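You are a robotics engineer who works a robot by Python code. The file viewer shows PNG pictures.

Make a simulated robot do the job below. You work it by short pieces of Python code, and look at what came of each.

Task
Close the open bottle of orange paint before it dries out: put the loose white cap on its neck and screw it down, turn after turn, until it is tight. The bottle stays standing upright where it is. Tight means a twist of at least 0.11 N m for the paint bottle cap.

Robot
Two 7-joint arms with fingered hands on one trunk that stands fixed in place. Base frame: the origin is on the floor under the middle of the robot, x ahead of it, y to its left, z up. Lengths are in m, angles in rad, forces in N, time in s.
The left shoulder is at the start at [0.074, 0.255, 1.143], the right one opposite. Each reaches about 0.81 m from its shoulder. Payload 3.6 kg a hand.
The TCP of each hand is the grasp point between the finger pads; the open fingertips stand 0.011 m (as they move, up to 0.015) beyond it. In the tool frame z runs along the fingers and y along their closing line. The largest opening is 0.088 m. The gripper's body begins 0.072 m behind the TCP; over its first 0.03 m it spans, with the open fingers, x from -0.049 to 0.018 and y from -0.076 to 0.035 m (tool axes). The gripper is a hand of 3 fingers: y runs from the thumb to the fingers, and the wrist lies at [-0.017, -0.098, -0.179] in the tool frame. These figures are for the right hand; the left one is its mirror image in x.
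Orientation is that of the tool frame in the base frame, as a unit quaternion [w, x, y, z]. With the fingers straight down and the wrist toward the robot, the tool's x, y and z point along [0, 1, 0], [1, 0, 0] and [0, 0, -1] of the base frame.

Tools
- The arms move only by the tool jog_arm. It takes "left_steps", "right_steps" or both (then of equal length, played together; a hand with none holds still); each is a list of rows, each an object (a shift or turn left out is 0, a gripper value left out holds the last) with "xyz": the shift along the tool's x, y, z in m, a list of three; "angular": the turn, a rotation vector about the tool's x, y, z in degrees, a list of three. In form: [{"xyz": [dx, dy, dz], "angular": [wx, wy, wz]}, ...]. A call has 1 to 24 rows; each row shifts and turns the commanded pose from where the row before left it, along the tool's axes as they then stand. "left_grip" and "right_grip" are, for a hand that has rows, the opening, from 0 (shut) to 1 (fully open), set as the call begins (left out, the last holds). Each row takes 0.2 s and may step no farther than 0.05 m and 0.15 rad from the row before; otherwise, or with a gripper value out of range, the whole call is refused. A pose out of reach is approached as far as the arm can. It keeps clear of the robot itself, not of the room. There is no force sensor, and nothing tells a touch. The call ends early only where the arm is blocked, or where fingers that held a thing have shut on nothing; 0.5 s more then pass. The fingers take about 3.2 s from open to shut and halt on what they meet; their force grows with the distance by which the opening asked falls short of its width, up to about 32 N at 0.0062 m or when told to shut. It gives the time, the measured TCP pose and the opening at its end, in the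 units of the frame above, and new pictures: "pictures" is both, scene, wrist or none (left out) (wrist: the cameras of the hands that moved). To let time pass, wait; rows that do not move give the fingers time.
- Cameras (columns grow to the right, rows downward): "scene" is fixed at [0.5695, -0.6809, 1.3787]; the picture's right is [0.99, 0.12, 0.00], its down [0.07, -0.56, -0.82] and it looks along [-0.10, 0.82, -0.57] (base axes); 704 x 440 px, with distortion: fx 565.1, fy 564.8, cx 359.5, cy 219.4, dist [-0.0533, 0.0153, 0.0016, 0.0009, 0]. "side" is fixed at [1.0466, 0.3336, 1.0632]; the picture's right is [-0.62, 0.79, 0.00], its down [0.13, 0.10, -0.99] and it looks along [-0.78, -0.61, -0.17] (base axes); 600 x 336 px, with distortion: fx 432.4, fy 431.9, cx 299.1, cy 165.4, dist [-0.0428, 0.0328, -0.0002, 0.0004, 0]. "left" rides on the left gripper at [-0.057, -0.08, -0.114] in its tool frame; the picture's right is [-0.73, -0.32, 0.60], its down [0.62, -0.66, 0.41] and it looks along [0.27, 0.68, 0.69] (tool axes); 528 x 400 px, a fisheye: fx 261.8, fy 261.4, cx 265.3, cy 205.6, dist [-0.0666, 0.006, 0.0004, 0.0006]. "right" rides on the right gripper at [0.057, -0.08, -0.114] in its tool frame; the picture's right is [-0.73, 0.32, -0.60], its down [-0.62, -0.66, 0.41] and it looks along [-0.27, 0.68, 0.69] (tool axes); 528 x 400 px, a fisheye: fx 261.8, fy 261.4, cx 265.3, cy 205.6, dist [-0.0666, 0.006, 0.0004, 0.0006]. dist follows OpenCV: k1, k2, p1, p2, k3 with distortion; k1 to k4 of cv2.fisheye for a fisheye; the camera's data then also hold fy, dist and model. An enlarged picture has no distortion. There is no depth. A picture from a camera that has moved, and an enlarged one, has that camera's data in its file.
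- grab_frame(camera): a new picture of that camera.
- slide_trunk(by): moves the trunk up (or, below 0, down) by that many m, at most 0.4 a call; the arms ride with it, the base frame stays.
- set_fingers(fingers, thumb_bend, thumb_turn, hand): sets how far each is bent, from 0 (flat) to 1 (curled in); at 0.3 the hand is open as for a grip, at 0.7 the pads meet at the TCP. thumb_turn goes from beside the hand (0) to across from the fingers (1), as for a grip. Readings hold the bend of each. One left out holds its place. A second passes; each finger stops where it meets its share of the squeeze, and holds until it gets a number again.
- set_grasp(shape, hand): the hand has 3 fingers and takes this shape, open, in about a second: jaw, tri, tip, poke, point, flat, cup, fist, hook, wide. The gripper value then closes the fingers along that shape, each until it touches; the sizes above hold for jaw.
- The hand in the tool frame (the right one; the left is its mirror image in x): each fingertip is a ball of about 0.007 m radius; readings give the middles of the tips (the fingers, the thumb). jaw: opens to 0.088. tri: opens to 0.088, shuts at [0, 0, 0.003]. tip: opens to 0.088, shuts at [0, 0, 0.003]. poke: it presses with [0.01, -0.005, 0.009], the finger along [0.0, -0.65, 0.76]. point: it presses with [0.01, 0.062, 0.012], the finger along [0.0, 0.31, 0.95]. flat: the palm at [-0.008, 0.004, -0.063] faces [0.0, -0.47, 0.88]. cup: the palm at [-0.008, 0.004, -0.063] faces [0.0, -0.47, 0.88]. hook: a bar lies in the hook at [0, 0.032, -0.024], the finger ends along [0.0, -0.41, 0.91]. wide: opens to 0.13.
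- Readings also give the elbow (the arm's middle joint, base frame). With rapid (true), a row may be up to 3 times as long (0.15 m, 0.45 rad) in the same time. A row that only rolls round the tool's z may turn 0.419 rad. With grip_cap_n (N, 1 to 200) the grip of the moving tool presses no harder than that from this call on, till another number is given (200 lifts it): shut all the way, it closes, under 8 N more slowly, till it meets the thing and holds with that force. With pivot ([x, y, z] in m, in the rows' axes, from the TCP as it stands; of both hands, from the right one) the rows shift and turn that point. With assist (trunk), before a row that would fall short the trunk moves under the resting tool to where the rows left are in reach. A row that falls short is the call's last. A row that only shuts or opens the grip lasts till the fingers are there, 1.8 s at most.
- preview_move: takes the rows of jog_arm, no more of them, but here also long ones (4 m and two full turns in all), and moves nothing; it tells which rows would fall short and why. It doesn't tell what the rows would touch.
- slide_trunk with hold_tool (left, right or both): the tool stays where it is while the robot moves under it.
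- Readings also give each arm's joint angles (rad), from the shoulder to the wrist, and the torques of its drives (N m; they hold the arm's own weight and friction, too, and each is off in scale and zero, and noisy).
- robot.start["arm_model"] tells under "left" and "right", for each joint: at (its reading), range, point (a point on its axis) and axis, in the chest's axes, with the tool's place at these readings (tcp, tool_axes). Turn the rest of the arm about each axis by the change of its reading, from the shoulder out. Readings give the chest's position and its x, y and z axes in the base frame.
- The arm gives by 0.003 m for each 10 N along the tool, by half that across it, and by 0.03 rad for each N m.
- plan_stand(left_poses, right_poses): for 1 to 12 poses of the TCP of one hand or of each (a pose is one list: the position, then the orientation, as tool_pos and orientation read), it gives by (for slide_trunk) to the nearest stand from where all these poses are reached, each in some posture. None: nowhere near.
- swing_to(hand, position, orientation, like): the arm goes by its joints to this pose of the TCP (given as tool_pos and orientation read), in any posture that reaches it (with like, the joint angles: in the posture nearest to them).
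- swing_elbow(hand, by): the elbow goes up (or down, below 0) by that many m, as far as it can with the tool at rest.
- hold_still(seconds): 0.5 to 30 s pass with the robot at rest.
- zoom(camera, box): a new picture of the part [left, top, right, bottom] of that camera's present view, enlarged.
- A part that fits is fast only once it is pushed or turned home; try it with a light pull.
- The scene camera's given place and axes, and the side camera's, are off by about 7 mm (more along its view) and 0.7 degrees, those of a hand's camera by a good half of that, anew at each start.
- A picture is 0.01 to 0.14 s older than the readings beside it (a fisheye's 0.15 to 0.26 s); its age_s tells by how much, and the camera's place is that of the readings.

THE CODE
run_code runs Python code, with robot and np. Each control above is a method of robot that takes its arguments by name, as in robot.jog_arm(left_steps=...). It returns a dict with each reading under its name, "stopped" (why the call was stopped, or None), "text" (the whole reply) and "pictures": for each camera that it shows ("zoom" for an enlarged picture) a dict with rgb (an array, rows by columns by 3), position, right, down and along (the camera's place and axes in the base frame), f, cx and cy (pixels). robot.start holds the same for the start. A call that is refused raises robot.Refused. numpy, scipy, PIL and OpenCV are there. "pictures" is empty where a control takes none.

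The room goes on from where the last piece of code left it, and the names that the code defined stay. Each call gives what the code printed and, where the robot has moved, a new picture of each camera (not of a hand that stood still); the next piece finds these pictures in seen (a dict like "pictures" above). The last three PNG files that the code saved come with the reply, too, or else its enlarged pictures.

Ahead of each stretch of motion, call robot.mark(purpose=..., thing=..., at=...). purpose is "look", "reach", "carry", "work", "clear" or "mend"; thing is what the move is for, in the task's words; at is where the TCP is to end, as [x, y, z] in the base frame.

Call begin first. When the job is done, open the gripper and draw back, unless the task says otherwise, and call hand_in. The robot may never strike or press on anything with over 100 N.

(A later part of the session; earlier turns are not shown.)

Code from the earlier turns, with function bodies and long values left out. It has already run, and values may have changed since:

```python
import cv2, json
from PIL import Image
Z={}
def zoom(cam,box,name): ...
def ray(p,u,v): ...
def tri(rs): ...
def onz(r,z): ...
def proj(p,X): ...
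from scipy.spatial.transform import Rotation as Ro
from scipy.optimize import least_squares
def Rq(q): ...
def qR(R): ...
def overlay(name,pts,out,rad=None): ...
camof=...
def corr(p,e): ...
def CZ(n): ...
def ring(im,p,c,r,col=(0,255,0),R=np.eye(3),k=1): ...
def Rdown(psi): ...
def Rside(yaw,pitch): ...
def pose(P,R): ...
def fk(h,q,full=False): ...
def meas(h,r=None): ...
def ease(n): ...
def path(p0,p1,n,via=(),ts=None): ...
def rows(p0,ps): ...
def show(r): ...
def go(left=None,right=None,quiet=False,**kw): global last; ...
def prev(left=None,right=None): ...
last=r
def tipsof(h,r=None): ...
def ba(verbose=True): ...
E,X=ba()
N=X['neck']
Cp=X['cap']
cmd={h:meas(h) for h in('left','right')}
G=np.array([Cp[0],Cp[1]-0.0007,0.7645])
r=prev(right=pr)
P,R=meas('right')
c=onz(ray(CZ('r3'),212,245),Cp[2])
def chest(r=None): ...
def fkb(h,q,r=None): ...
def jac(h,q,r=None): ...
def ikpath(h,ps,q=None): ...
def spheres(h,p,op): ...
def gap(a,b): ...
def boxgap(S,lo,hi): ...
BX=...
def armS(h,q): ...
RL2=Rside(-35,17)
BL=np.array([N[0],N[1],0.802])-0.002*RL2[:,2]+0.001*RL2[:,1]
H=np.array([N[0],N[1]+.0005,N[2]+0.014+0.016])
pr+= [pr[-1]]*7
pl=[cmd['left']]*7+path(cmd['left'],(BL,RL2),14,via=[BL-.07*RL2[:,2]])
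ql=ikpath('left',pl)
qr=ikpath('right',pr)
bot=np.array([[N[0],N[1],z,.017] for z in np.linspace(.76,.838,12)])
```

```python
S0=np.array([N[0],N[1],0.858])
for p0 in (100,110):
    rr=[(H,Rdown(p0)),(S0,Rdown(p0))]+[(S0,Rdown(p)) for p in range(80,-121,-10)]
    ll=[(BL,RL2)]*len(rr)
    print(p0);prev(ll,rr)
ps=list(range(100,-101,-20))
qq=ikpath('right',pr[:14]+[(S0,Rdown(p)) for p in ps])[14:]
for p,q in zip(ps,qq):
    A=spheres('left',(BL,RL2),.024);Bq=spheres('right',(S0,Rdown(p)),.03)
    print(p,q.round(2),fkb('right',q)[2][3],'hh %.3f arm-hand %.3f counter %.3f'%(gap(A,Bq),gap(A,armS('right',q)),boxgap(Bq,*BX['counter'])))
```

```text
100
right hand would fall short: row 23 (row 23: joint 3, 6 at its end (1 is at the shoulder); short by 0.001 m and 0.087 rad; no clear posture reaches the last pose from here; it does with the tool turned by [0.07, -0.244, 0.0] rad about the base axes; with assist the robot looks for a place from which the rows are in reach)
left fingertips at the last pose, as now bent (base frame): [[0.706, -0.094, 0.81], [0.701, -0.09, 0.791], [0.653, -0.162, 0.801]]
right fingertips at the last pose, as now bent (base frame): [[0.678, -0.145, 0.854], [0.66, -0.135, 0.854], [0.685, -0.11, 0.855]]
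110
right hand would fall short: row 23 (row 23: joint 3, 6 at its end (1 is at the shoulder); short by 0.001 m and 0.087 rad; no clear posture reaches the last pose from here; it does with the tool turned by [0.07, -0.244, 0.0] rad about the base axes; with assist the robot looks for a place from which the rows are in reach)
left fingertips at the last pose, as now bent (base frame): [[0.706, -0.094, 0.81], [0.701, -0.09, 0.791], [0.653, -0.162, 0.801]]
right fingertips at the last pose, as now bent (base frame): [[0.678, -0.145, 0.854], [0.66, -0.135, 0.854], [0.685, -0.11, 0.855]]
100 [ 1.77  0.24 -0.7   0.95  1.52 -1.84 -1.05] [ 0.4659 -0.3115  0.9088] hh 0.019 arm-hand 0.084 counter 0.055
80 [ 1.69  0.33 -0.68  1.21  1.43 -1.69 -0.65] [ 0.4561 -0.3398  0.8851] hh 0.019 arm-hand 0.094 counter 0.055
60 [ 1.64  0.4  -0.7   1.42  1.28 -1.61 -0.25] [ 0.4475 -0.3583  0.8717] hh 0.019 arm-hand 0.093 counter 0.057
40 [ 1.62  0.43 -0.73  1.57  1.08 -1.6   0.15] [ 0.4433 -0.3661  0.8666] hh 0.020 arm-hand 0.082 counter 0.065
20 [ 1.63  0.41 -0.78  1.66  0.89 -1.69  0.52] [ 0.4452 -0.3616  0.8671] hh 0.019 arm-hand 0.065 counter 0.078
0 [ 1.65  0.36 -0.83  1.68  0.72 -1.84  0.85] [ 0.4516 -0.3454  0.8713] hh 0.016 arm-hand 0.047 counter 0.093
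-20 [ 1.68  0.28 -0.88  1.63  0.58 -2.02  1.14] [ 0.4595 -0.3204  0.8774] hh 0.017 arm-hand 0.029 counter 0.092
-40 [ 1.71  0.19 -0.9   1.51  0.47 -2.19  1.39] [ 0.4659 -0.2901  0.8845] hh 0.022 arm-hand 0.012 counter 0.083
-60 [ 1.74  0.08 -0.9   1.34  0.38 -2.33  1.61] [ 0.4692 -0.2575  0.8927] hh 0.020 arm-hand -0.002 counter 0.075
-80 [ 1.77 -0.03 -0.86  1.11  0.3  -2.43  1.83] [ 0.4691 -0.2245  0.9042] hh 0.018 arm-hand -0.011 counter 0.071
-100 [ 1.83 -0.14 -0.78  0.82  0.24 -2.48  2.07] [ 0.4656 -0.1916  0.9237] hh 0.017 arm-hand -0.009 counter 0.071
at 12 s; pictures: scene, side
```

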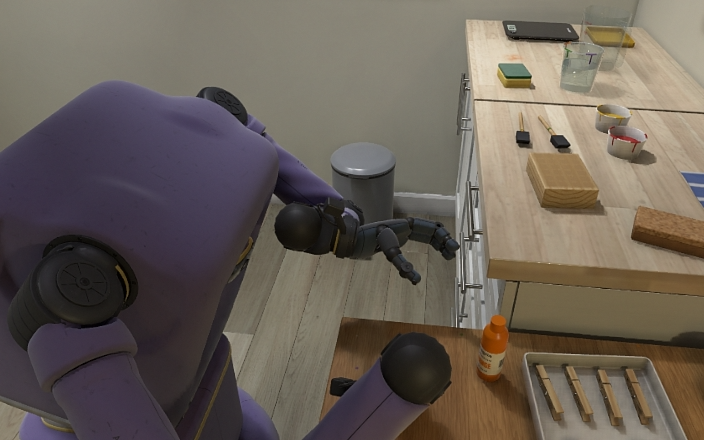

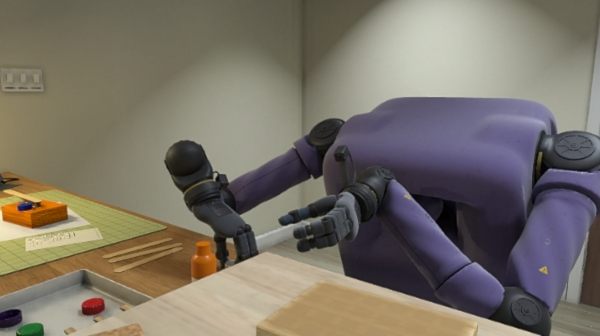

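```python
pr=path(cmd['right'],(H,Rdown(105)),16,via=[G+[0,0,.08],[.62,-.2,.93],H+[0,-.02,.02]]);pr+= [pr[-1]]*2
pl=[cmd['left']]*5+path(cmd['left'],(BL,RL2),13,via=[BL-.075*RL2[:,2]-.008*RL2[:,1]])
ql=ikpath('left',pl);qr=ikpath('right',pr)
m=np.array([[gap(spheres('left',a,.043),spheres('right',b,.018)),gap(spheres('left',a,.043),bot),gap(spheres('right',b,.018),bot),boxgap(spheres('left',a,.043),*BX['counter'])] for a,b in zip(pl,pr)]).min(0);print(m)
r=prev(pl,pr)
assert 'every row' in r['text'] and m.min()>.01
robot.mark(purpose='carry',thing='white cap',at=H.tolist())
go(pl,pr);
def zoomat(cam,Pt,half,name):
    p=robot.grab_frame(camera=cam)['pictures'][cam];u,v=proj(corr(p,E[cam]),Pt)[0]
    hh,ww=p['rgb'].shape[:2];hw=half*(ww/hh if cam in('scene','side') else 1)
    box=[int(max(0,u-hw)),int(max(0,v-half)),int(min(ww,u+hw)),int(min(hh,v+half))]
    r=robot.zoom(camera=cam,box=box);p=r['pictures']['zoom'];Z[name]=p;camof[name]=cam
    Image.fromarray(p['rgb']).save(name+'.png');return p
zoomat('left',N+[0,0,-.02],100,'l5');zoomat('side',N+[0,0,.01],28,'s5');zoomat('right',N+[0,0,.01],70,'r5');
```

```text
[0.0488 0.0119 0.0179 0.0219]
every row is in reach
left fingertips at the last pose, as now bent (base frame): [[0.706, -0.094, 0.81], [0.701, -0.09, 0.791], [0.654, -0.162, 0.801]]
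right fingertips at the last pose, as now bent (base frame): [[0.663, -0.116, 0.881], [0.682, -0.111, 0.881], [0.682, -0.146, 0.882]]
t 16.8 stopped None chest [0.1436, -0.0011, 0.9439] [0.9316, 0.0003, -0.3635]
left [ 0.6752 -0.1245  0.8008] err [ 0.469   1.3609 -1.7847] rot err [-0.11 -0.08 -0.1 ] psi 54.9 w 0.0714 [0.38, 0.38, 0.98] 
   tips [[-0.0099, 0.0429, 0.0038], [0.0099, 0.0429, 0.0038], [0.0005, -0.0433, 0.0028]] 
   q [1.468, -0.143, -1.393, 1.464, -0.271, -1.613, 2.794] tau [10.5, -3.58, 5.73, 2.33, -0.51, 0.07, 0.04] elbow [0.4329, 0.1832, 0.8046]
right [ 0.6757 -0.1275  0.8844] err [-0.0242 -0.2229 -0.0802] rot err [-0.2  -0.26  0.06] psi 105.1 w 0.0156 [0.64, 0.61, 1.0] 
   tips [[0.0097, 0.014, 0.0044], [-0.0098, 0.0141, 0.0034], [-0.0002, -0.0201, 0.0032]] 
   q [1.922, 0.26, -0.909, 0.852, 1.735, -1.819, -1.131] tau [20.37, -0.08, 3.16, 1.64, 0.51, 0.05, -0.02] elbow [0.4673, -0.3105, 0.9528]
at 17 s; pictures: scene, right, left, side, l5.png, s5.png, r5.png
```

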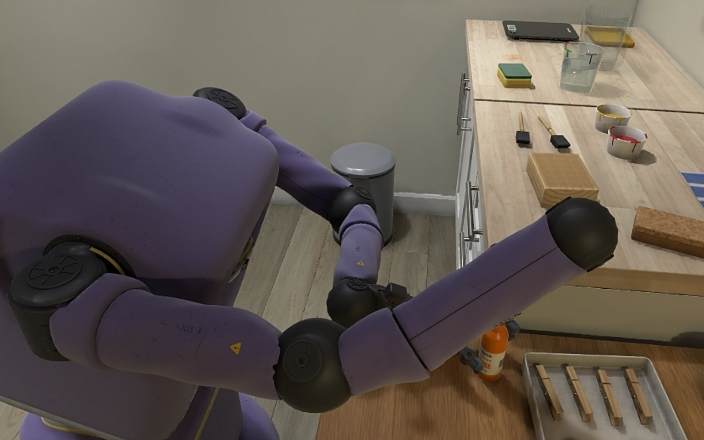

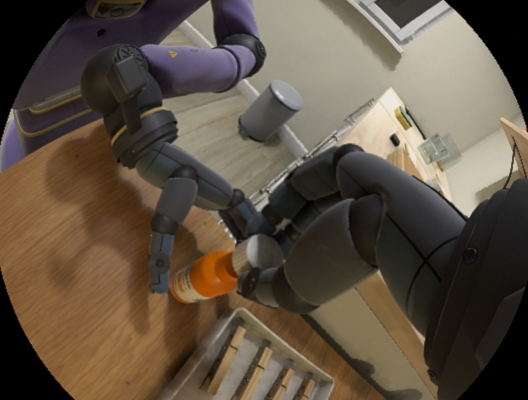

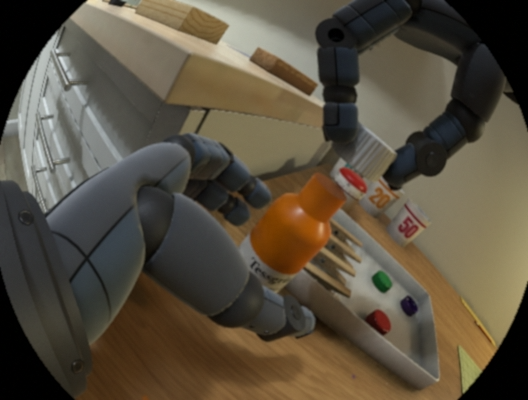

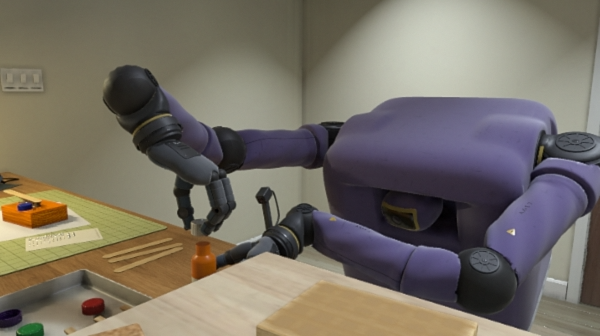

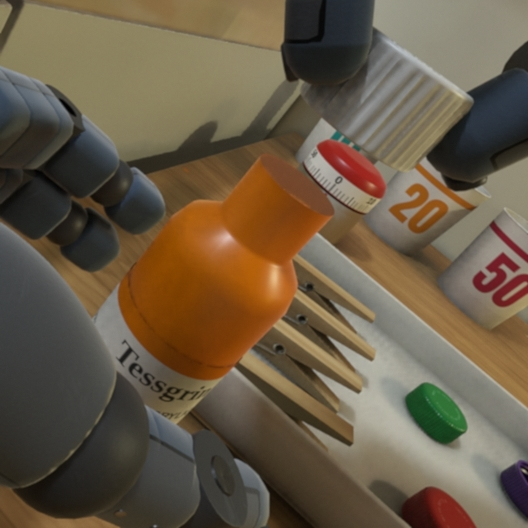

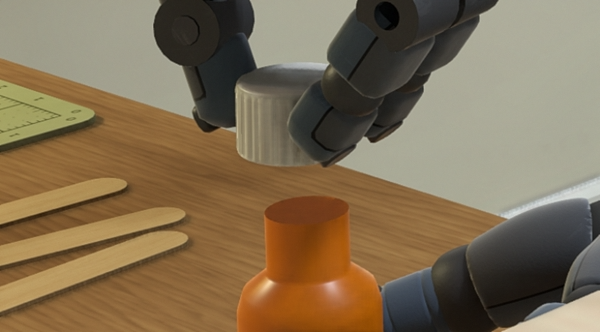

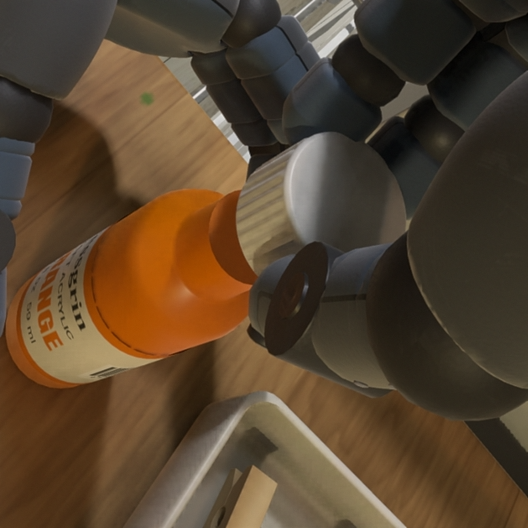

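```python
n2,e=tri([ray(CZ('l5'),296,186),ray(CZ('s5'),306.5,209.5)]);print(n2,e,N)
PL,RLm=meas('left');print('bottle in left tool',RLm.T@(np.array([n2[0],n2[1],PL[2]])-PL))
def cylov(names,cyls,out,k=2):
    for n in names:
        p=CZ(n);im=cv2.resize(p['rgb'],None,fx=k,fy=k,interpolation=cv2.INTER_CUBIC)
        for c,r,h,Rr,col in cyls:
            ring(im,p,c,r,col,Rr,k);ring(im,p,c-Rr[:,2]*h,r,col,Rr,k)
        Image.fromarray(im).save(out+n+'.png')
PR,RR=meas('right')
ct=PR+RR@np.array([0,-.001,-.002]);print(ct)
cylov(['l5','s5','r5'],[(N,.010,.015,np.eye(3),(0,255,0)),(ct,.0137,.016,np.eye(3),(255,0,0))],'o_')
```

```text
[ 0.6763 -0.1276  0.855 ] [array([ 0.0001, -0.0003,  0.0004]), array([-0.0001,  0.0003, -0.0004])] [ 0.6757 -0.1278  0.8545]
bottle in left tool [-0.0008 -0.0019  0.0026]
[ 0.676  -0.1285  0.8864]
at 17 s; pictures: o_l5.png, o_s5.png, o_r5.png
```

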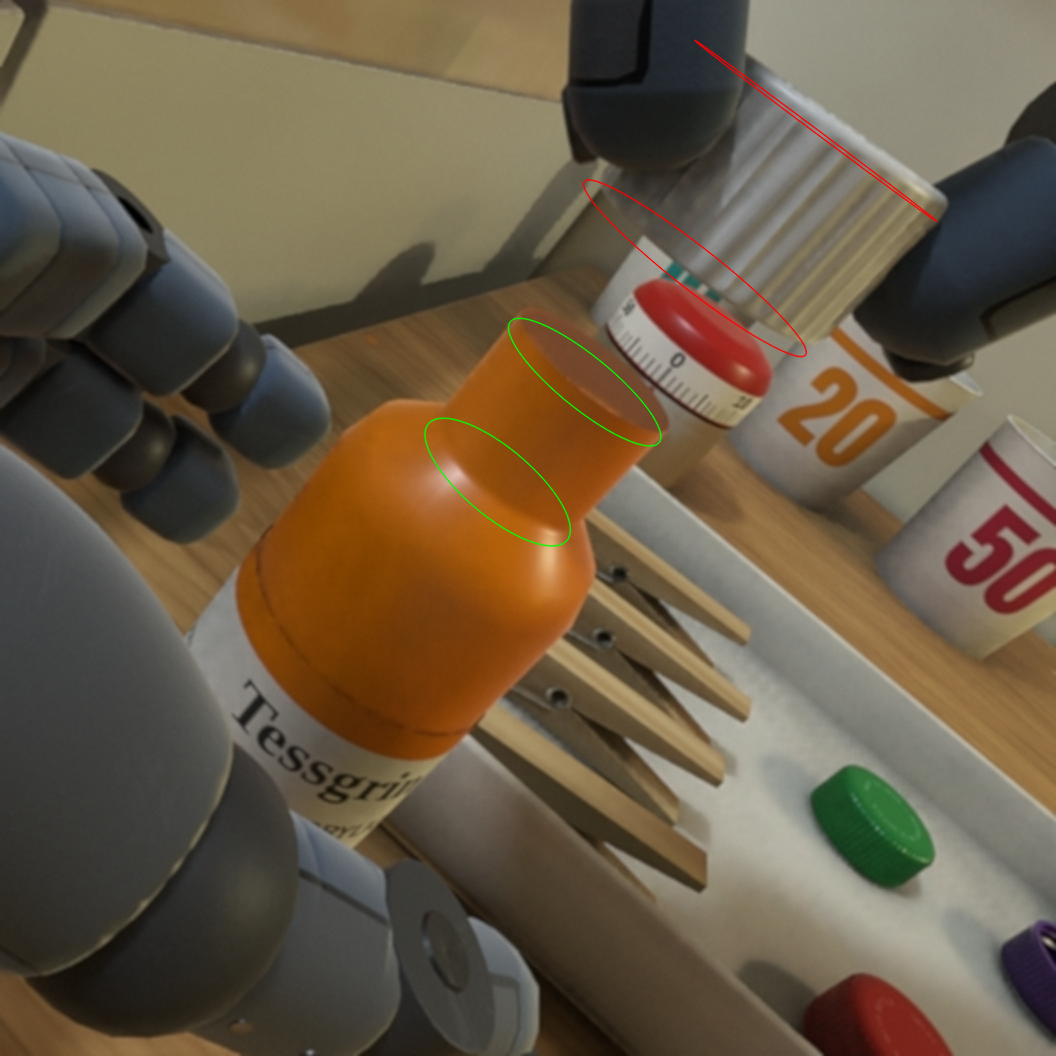

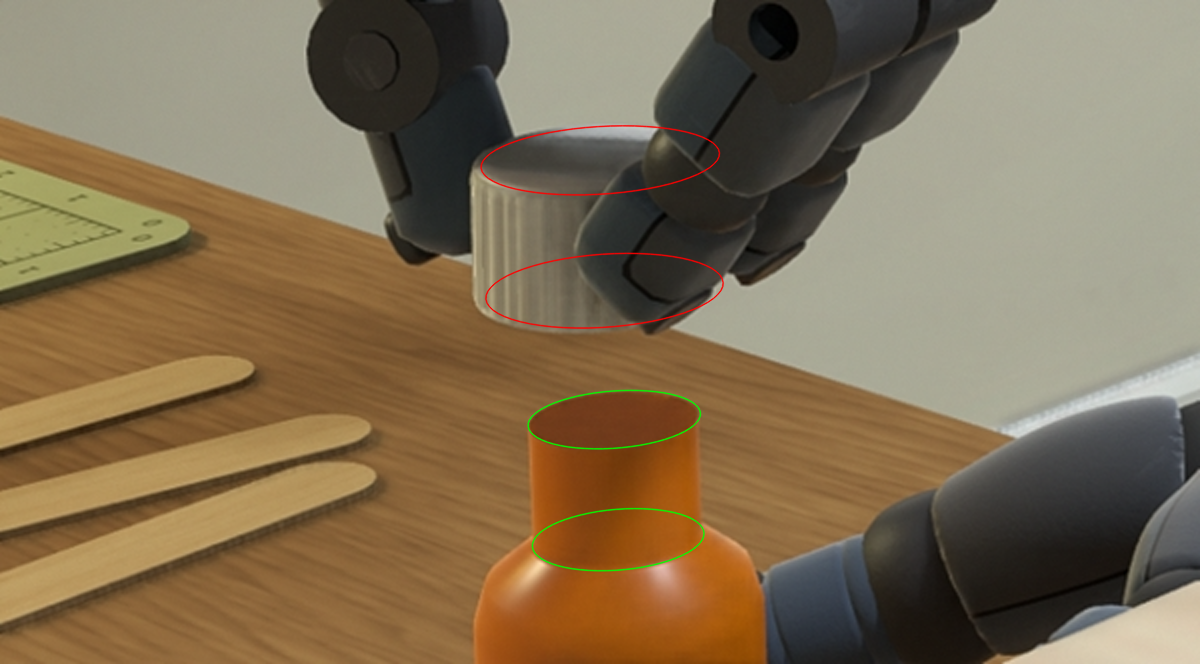

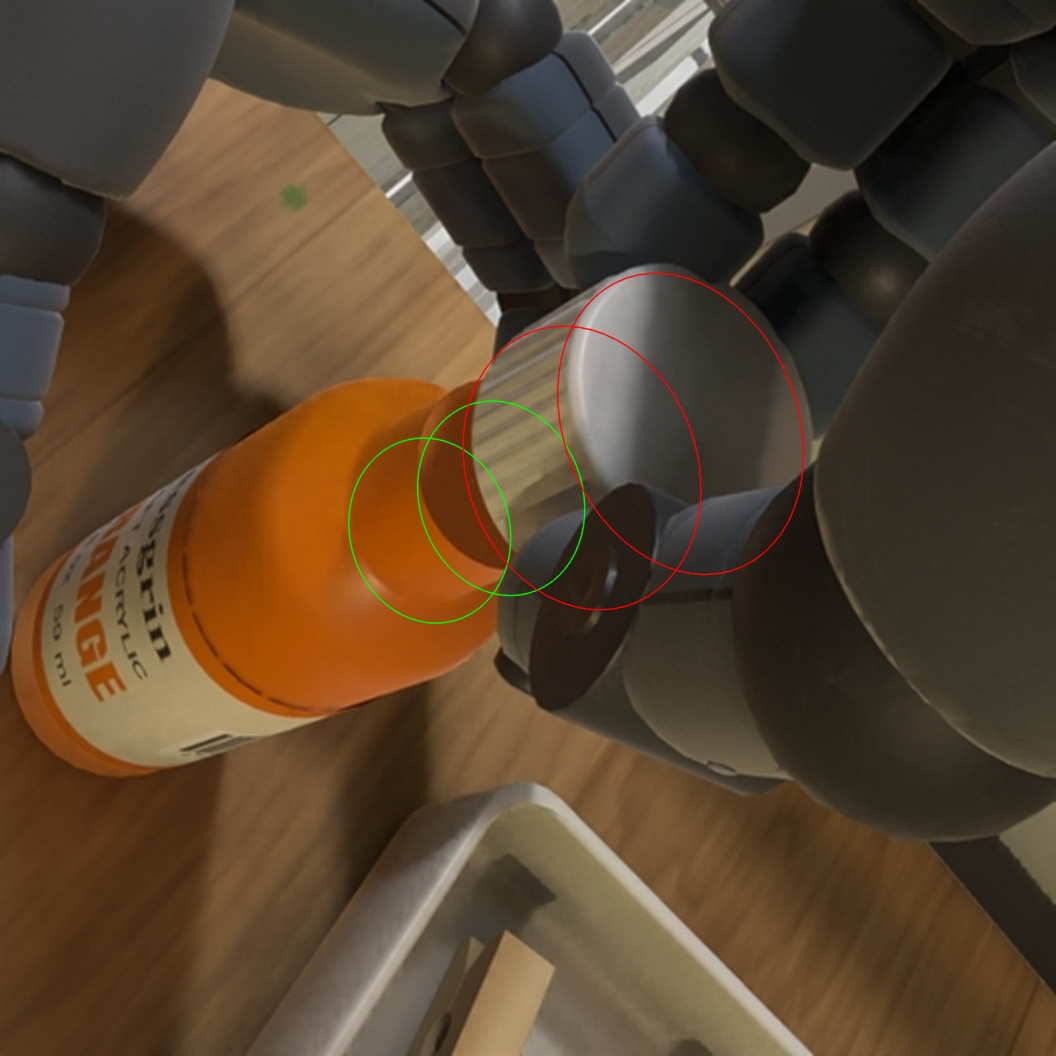

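```python
robot.mark(purpose='reach',thing='bottle of orange paint',at=BL.tolist())
go(left=[cmd['left']],left_grip=0.0,grip_cap_n=22);
zoomat('left',N+[0,0,-.02],100,'l6');zoomat('side',N+[0,0,.005],28,'s6');zoomat('right',N+[0,0,.0],80,'r6');
cylov(['l6','s6','r6'],[(N,.010,.015,np.eye(3),(0,255,0)),(N-[0,0,.04],.017,.063,np.eye(3),(0,255,0)),(ct,.0137,.016,np.eye(3),(255,0,0))],'o_')
```

```text
t 19.3 stopped None chest [0.1437, -0.0011, 0.9439] [0.9316, 0.0003, -0.3635]
left [ 0.6753 -0.1244  0.8008] err [ 0.569   1.4609 -1.7847] rot err [-0.02 -0.01 -0.21] psi 54.8 w 0.0237 [0.6, 0.6, 1.0] 
   tips [[-0.01, 0.0179, 0.0035], [0.0101, 0.0182, 0.0037], [-0.0017, -0.0245, 0.0018]] 
   q [1.468, -0.143, -1.393, 1.464, -0.271, -1.613, 2.794] tau [10.54, -3.94, 5.71, 2.24, -0.47, 0.12, 0.04] elbow [0.4329, 0.1832, 0.8046]
right [ 0.6757 -0.1274  0.8843] err [-0.0242 -0.1229 -0.1802] rot err [-0.2  -0.26  0.06] psi 105.1 w 0.0156 [0.64, 0.61, 1.0] 
   tips [[0.0097, 0.014, 0.0044], [-0.0098, 0.0141, 0.0034], [-0.0002, -0.0201, 0.0032]] 
   q [1.922, 0.26, -0.909, 0.852, 1.735, -1.819, -1.133] tau [20.91, -0.49, 3.01, 1.58, 0.48, 0.05, -0.07] elbow [0.4673, -0.3105, 0.9528]
at 19 s; pictures: scene, left, side, o_l6.png, o_s6.png, o_r6.png
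```

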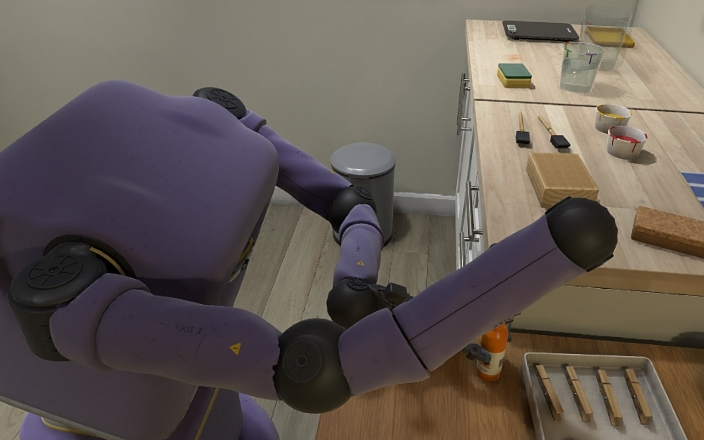

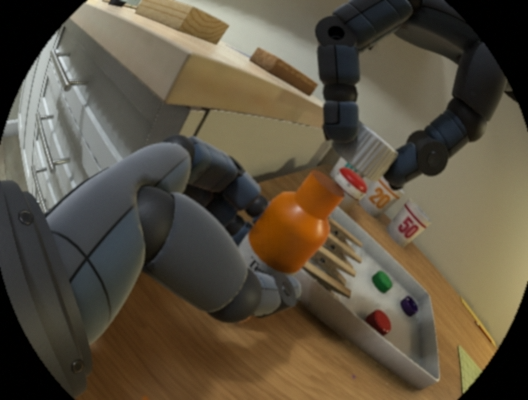

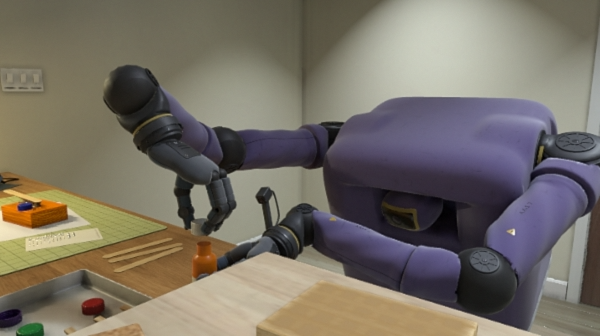

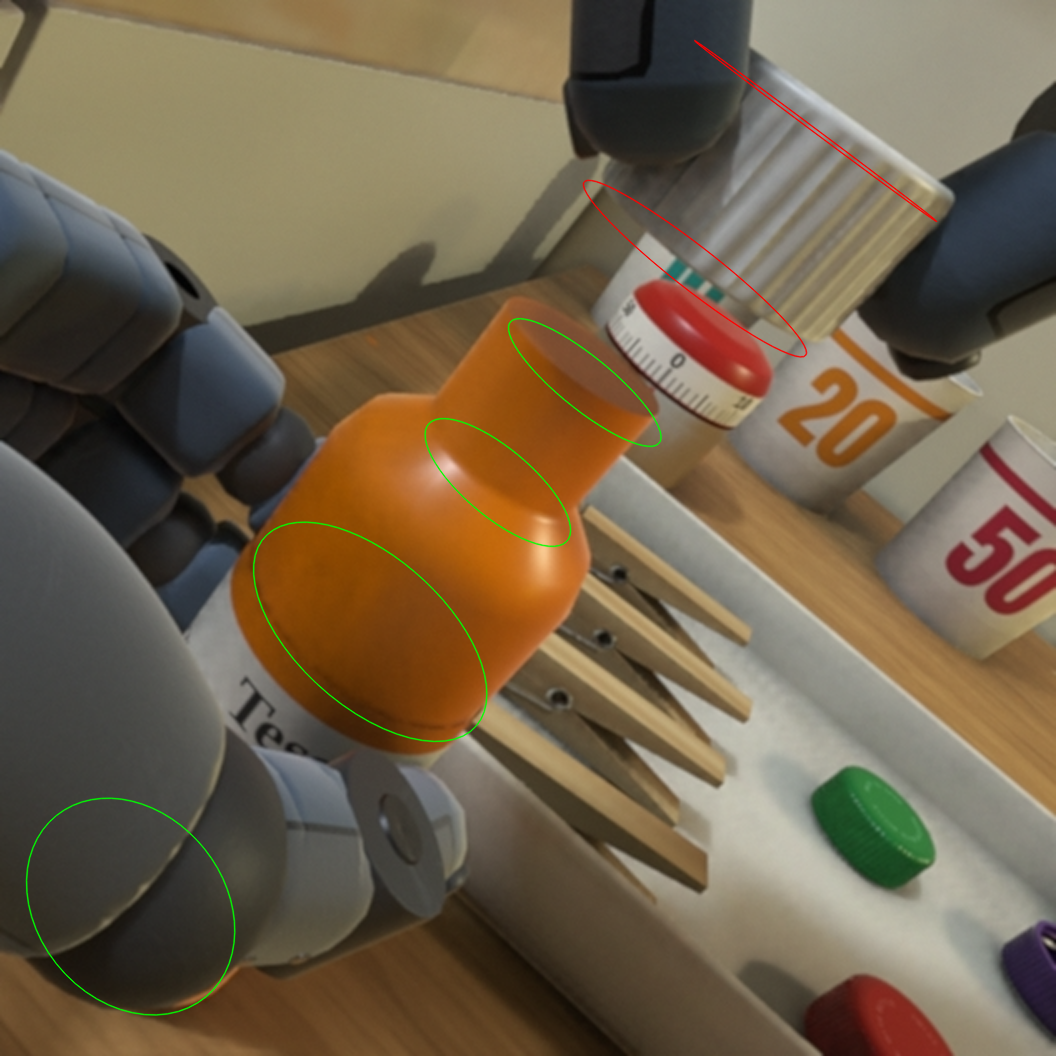

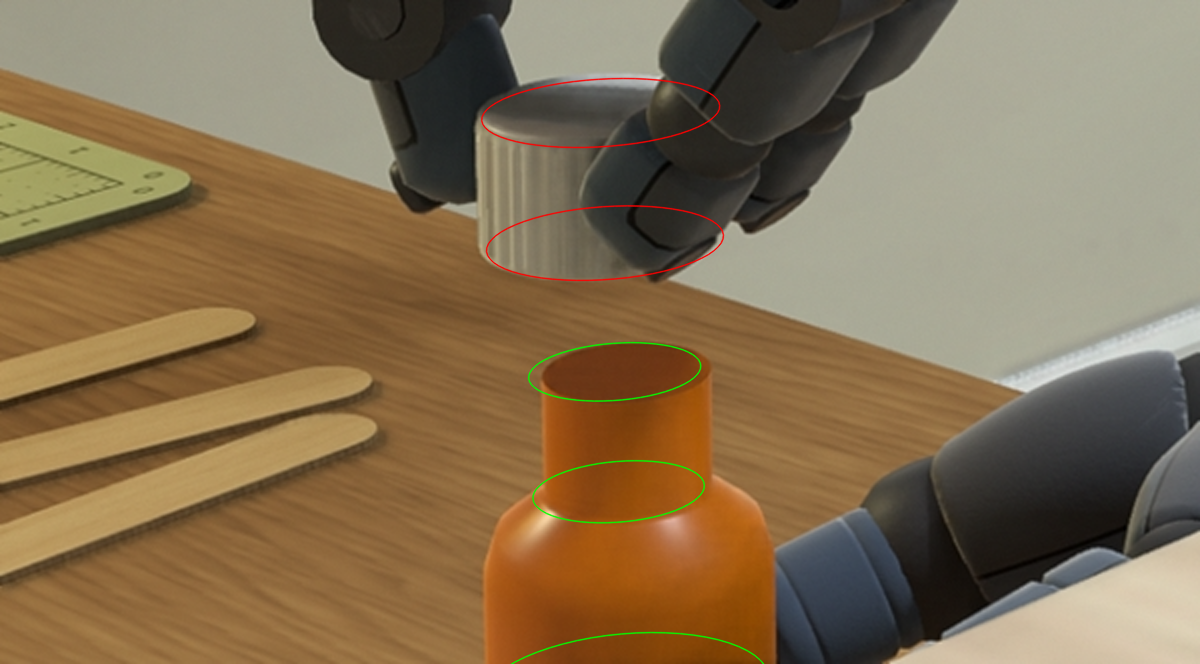

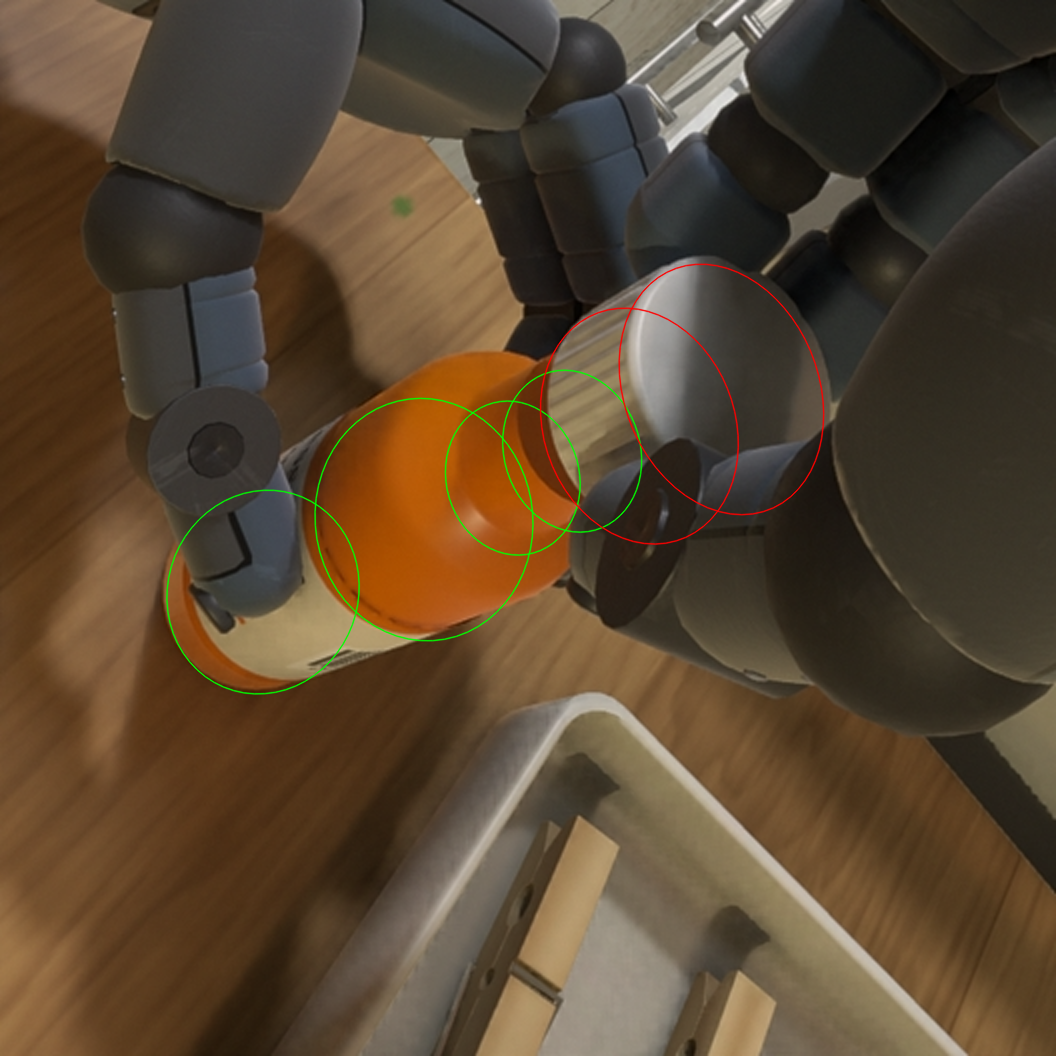

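```python
def fitaxis(edges,c0,r0,fixr=False):
    def res(x):
        o_=[]
        for n,u,v in edges:
            o,d=ray(CZ(n),(u+.5)/2-.5,(v+.5)/2-.5);d2=d[:2]/np.linalg.norm(d[:2]);w=x[:2]-o[:2]
            o_.append(abs(w[0]*d2[1]-w[1]*d2[0])-x[2])
        o_.append((x[2]-r0)*(10 if fixr else .05));return np.array(o_)*1000
    so=least_squares(res,[c0[0],c0[1],r0],x_scale=.001);print(so.x,so.fun);return so.x
na=fitaxis([('s6',542.5,400),('s6',712,400),('l6',486,332),('l6',640,438)],N,.01)
ca=fitaxis([('s6',476.5,180),('l6',842,318),('l6',900,258),('l6',596,166)],ct,.0137)
print('with right cam');fitaxis([('s6',542.5,400),('s6',712,400),('r6',520,372),('r6',560,517)],N,.01);fitaxis([('s6',476.5,180),('r6',630,284)],ct,.0137,True)
print(tri([ray(CZ('l6'),291,180),ray(CZ('s6'),313.3,186.3)]))
print('cap axis in tool',RR.T@(np.r_[ca[:2],PR[2]]-PR),'shift',na[:2]-ca[:2])
zoomat('left',N+[0,0,.012],62,'l7');
```

```text
[ 0.6751 -0.1263  0.0098] [ 0.0354  0.0463 -0.0455 -0.0368 -0.0104]
[ 0.6768 -0.1284  0.0138] [ 0.      0.0174 -0.0173  0.0001  0.0057]
with right cam
[ 0.6732 -0.1284  0.0095] [ 0.4833  0.2493 -0.2542 -0.4796 -0.0243]
[ 0.6743 -0.1319  0.0137] [ 0. -0.  0.]
(array([ 0.6759, -0.1259,  0.8553]), [array([ 0.0002, -0.0004,  0.0005]), array([-0.0002,  0.0004, -0.0005])])
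cap axis in tool [-0.0009 -0.0012  0.    ] shift [-0.0017  0.0021]
at 19 s; pictures: l7.png
```

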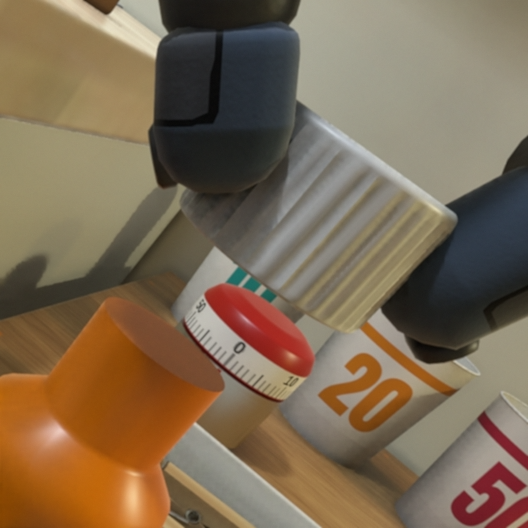

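```python
print(robot.grab_frame(camera='side').keys())
r0=last
P1=cmd['right'][0]+np.array([-.0017,.0021,-.021])
robot.mark(purpose='carry',thing='white cap',at=P1.tolist())
go(right=path(cmd['right'],(P1,Rdown(105)),6,via=[P1+[0,0,.017],P1+[0,0,.009]]));
def dW(h,ra,rb):
    J=jac(h,np.array(rb[h+'_joint angles']),rb);d=np.array(rb[h+'_joint torques'])-np.array(ra[h+'_joint torques'])
    sg=np.array([.4,.4,.2,.12,.05,.05,.04]);pr_=np.array([10,10,10,.1,.1,.3])
    A=-J.T/sg[:,None];return np.linalg.solve(A.T@A+np.diag(1/pr_**2),A.T@(d/sg))
print('wrench on right',dW('right',r0,last),'left',dW('left',r0,last))
def look(tag):
    a=robot.zoom(camera='left',box=[270,105,410,245])['pictures']['zoom'];b=robot.zoom(camera='side',box=[154,212,254,268])['pictures']['zoom']
    Z['l'+tag]=a;Z['s'+tag]=b;camof['l'+tag]='left';camof['s'+tag]='side'
    bb=cv2.resize(b['rgb'][:,134:466],(528,528),interpolation=cv2.INTER_CUBIC)
    Image.fromarray(np.hstack([a['rgb'],bb])).save('look'+tag+'.png')
look('8')
```

```text
dict_keys(['stopped', 'text', 'taken', 'pictures'])
t 20.8 stopped None chest [0.1431, -0.0011, 0.9442] [0.9319, 0.0002, -0.3628]
left [ 0.6756 -0.1243  0.8008] err [ 0.869   1.5609 -1.7847] rot err [-0.02 -0.01 -0.21] psi 54.8 w 0.0235 [0.6, 0.6, 1.0] 
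   tips [[-0.01, 0.0179, 0.0035], [0.0101, 0.0182, 0.0037], [-0.0017, -0.0245, 0.0018]] 
   q [1.468, -0.143, -1.393, 1.461, -0.269, -1.611, 2.796] tau [10.46, -5.2, 5.78, 2.31, -0.5, 0.14, 0.05] elbow [0.4329, 0.1832, 0.8046]
right [ 0.6729 -0.1248  0.8679] err [-1.1242  0.3771  4.4198] rot err [-0.05 -0.47  0.17] psi 105.2 w 0.0159 [0.64, 0.61, 1.0] 
   tips [[0.0096, 0.0134, 0.0033], [-0.0102, 0.0132, 0.0031], [-0.0002, -0.0201, 0.0032]] 
   q [1.876, 0.276, -0.908, 0.906, 1.724, -1.792, -1.124] tau [16.87, -0.51, 1.79, 0.88, -0.05, 0.08, -0.17] elbow [0.4645, -0.3177, 0.9371]
wrench on right [-0.8894 -0.4445  6.4704 -0.0922 -0.0212 -0.0083] left [ 0.0557  1.8383 -0.2516 -0.047  -0.017  -0.3487]
at 21 s; pictures: scene, right, side, look8.png
```

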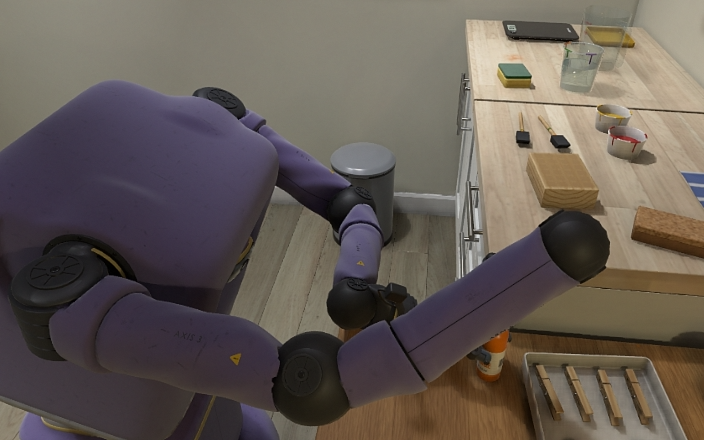

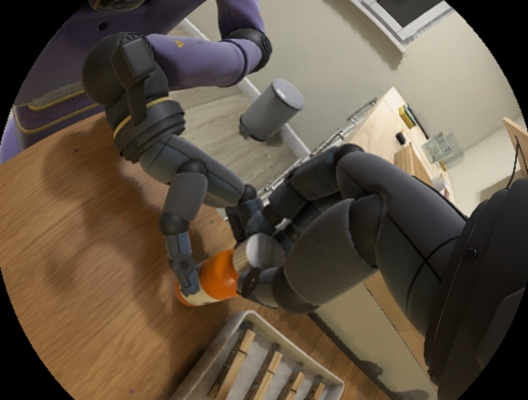

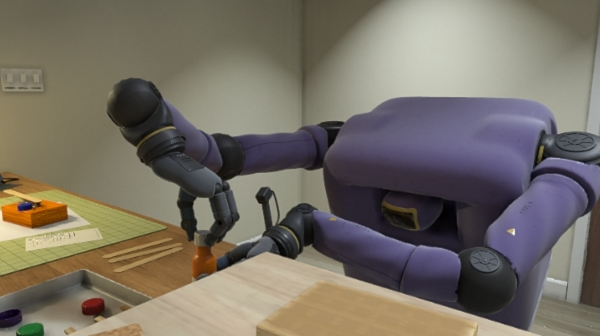

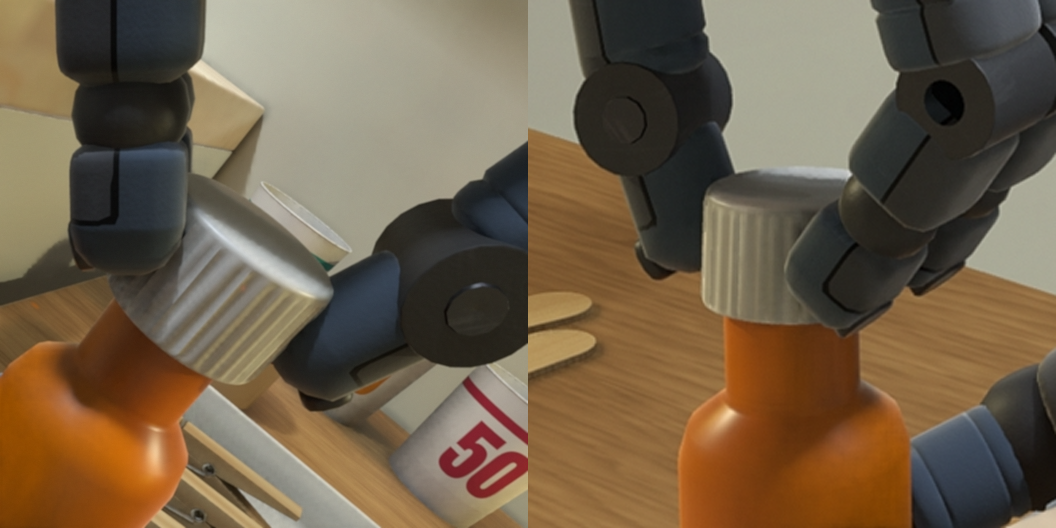

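```python
PR,RR=meas('right')
ct=PR+RR@np.array([-.0009,-.0012,-.0025]);print(ct)
N2=np.array([na[0],na[1],.8553])
zoomat('left',N+[0,0,.0],52,'l9');zoomat('side',N+[0,0,.0],28,'s9');zoomat('right',N+[0,0,.0],55,'r9');
cylov(['l9','s9','r9'],[(N2,.0098,.015,np.eye(3),(0,255,0)),(N2-[0,0,.03],.017,.01,np.eye(3),(0,255,0)),(ct,.0138,.016,np.eye(3),(255,0,0))],'o_')
```

```text
[ 0.6741 -0.1257  0.8704]
at 21 s; pictures: o_l9.png, o_s9.png, o_r9.png
```

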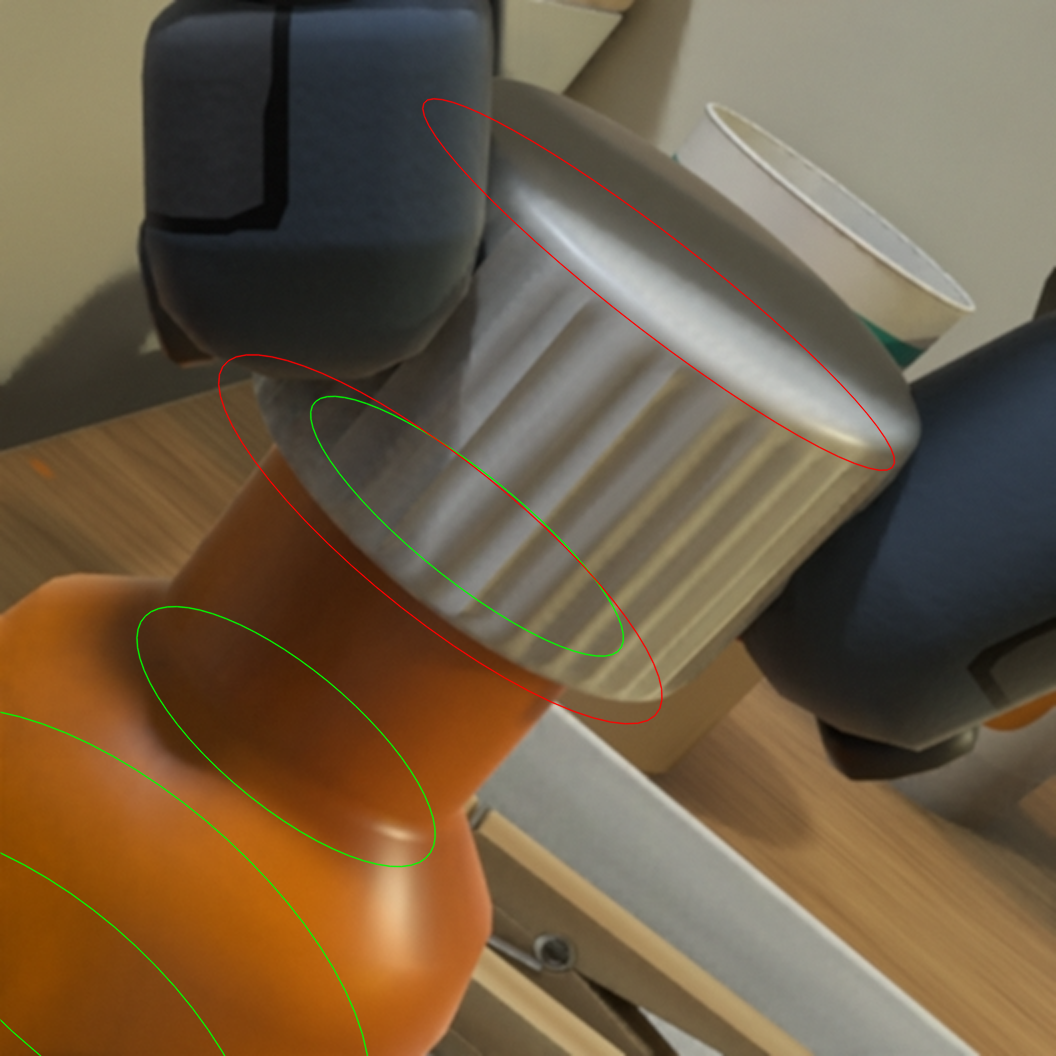

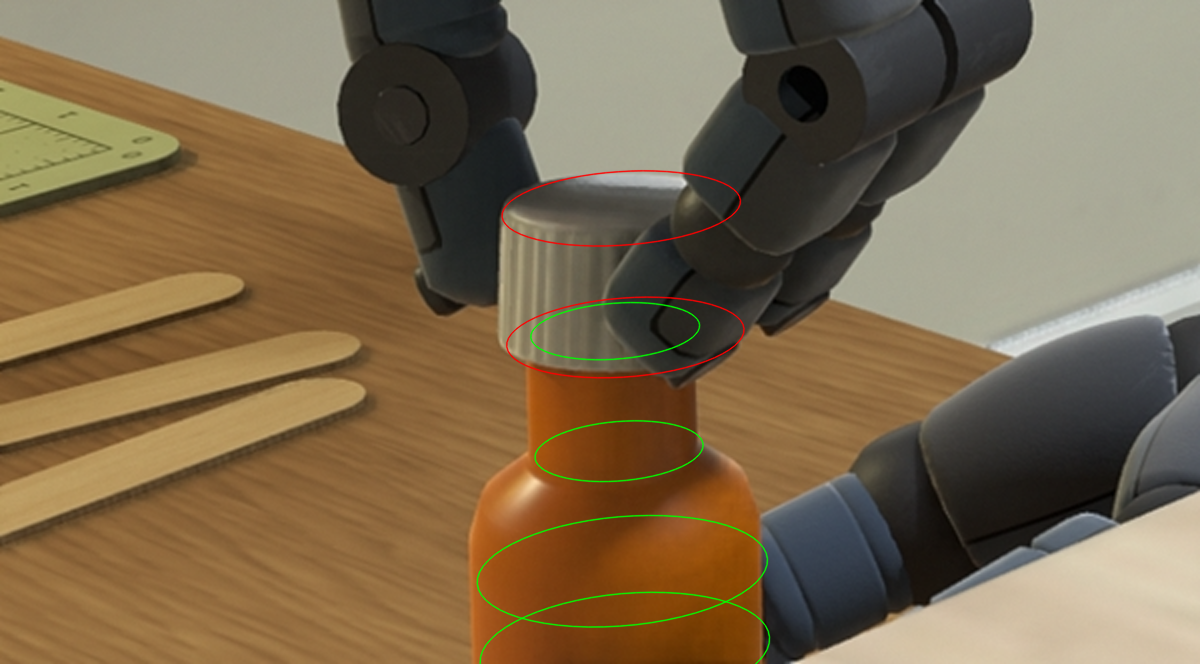

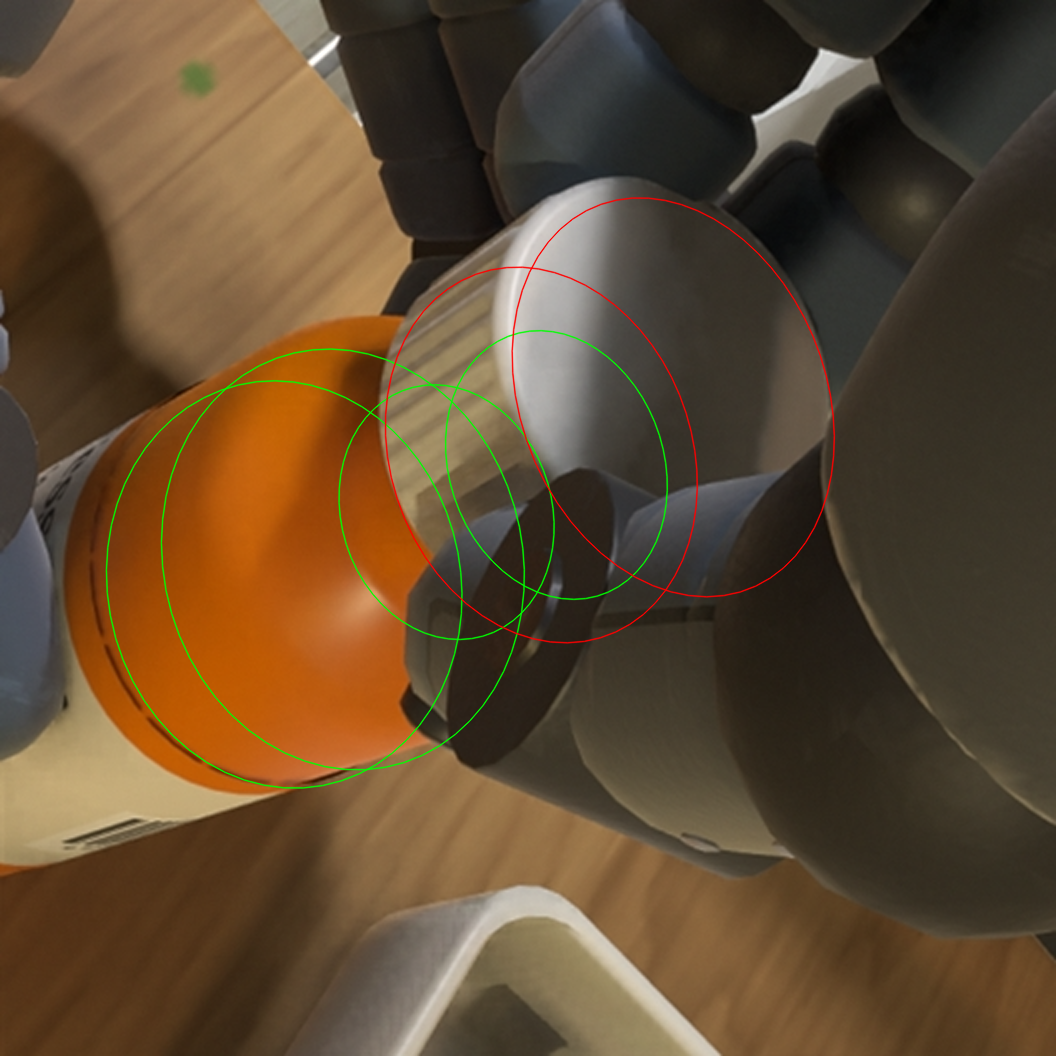

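```python
na=fitaxis([('s9',527.5,410),('s9',696,410),('l9',272,451),('l9',180,568),('l9',552,704),('l9',470,799)],N,.0098)
ca=fitaxis([('s9',499,330),('s9',498.5,250),('l9',738,638),('l9',700,675),('l9',252,375)],ct,.0138,True)
print(ca[:2]-na[:2])
ca=fitaxis([('s9',499,330),('s9',498.5,250),('l9',738,638),('l9',700,675)],ct,.0138,True)
print(ca[:2]-na[:2])
# level view of the left camera toward the neck
def level(n,Pt,half=.03,sz=700):
    p=CZ(n);d=Pt-p['position'];d[2]=0;d/=np.linalg.norm(d);rt=np.array([d[1],-d[0],0])
    g=np.linspace(-half,half,sz);U,V=np.meshgrid(g,-g)
    Q=Pt+U.reshape(-1,1)*rt+V.reshape(-1,1)*np.array([0,0,1.]);uv=proj(p,Q).astype(np.float32).reshape(sz,sz,2)
    im=cv2.remap(p['rgb'],uv[...,0],uv[...,1],cv2.INTER_CUBIC)
    for mm in range(-int(half*1000),int(half*1000)+1):
        x=int(round((mm/1000+half)/(2*half)*(sz-1)));L=14 if mm%10==0 else 9 if mm%5==0 else 4
        cv2.line(im,(x,sz//2-L),(x,sz//2),(0,255,0),1);cv2.line(im,(0,x),(L,x),(0,255,0),1)
    return im
N2=np.array([na[0],na[1],.8553])
Image.fromarray(np.hstack([level('l9',N2,.025),level('s9',N2,.025)])).save('lv9.png')
Image.fromarray(np.hstack([level('l7',N2+[0,0,.016],.025),level('s6',N2+[0,0,.016],.025)])).save('lv7.png')
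```

```text
[ 0.6763 -0.1259  0.0097] [ 0.03    0.0387 -0.0028 -0.0352 -0.1265  0.0955 -0.0033]
[ 0.6745 -0.1263  0.0138] [ 0.0317 -0.2423 -0.2598 -0.3456 -0.7504 -0.1566]
[-0.0017 -0.0004]
[ 0.6746 -0.126   0.0138] [ 0.137  -0.137   0.043  -0.0429  0.    ]
[-0.0017 -0.0001]
at 21 s; pictures: lv9.png, lv7.png
```

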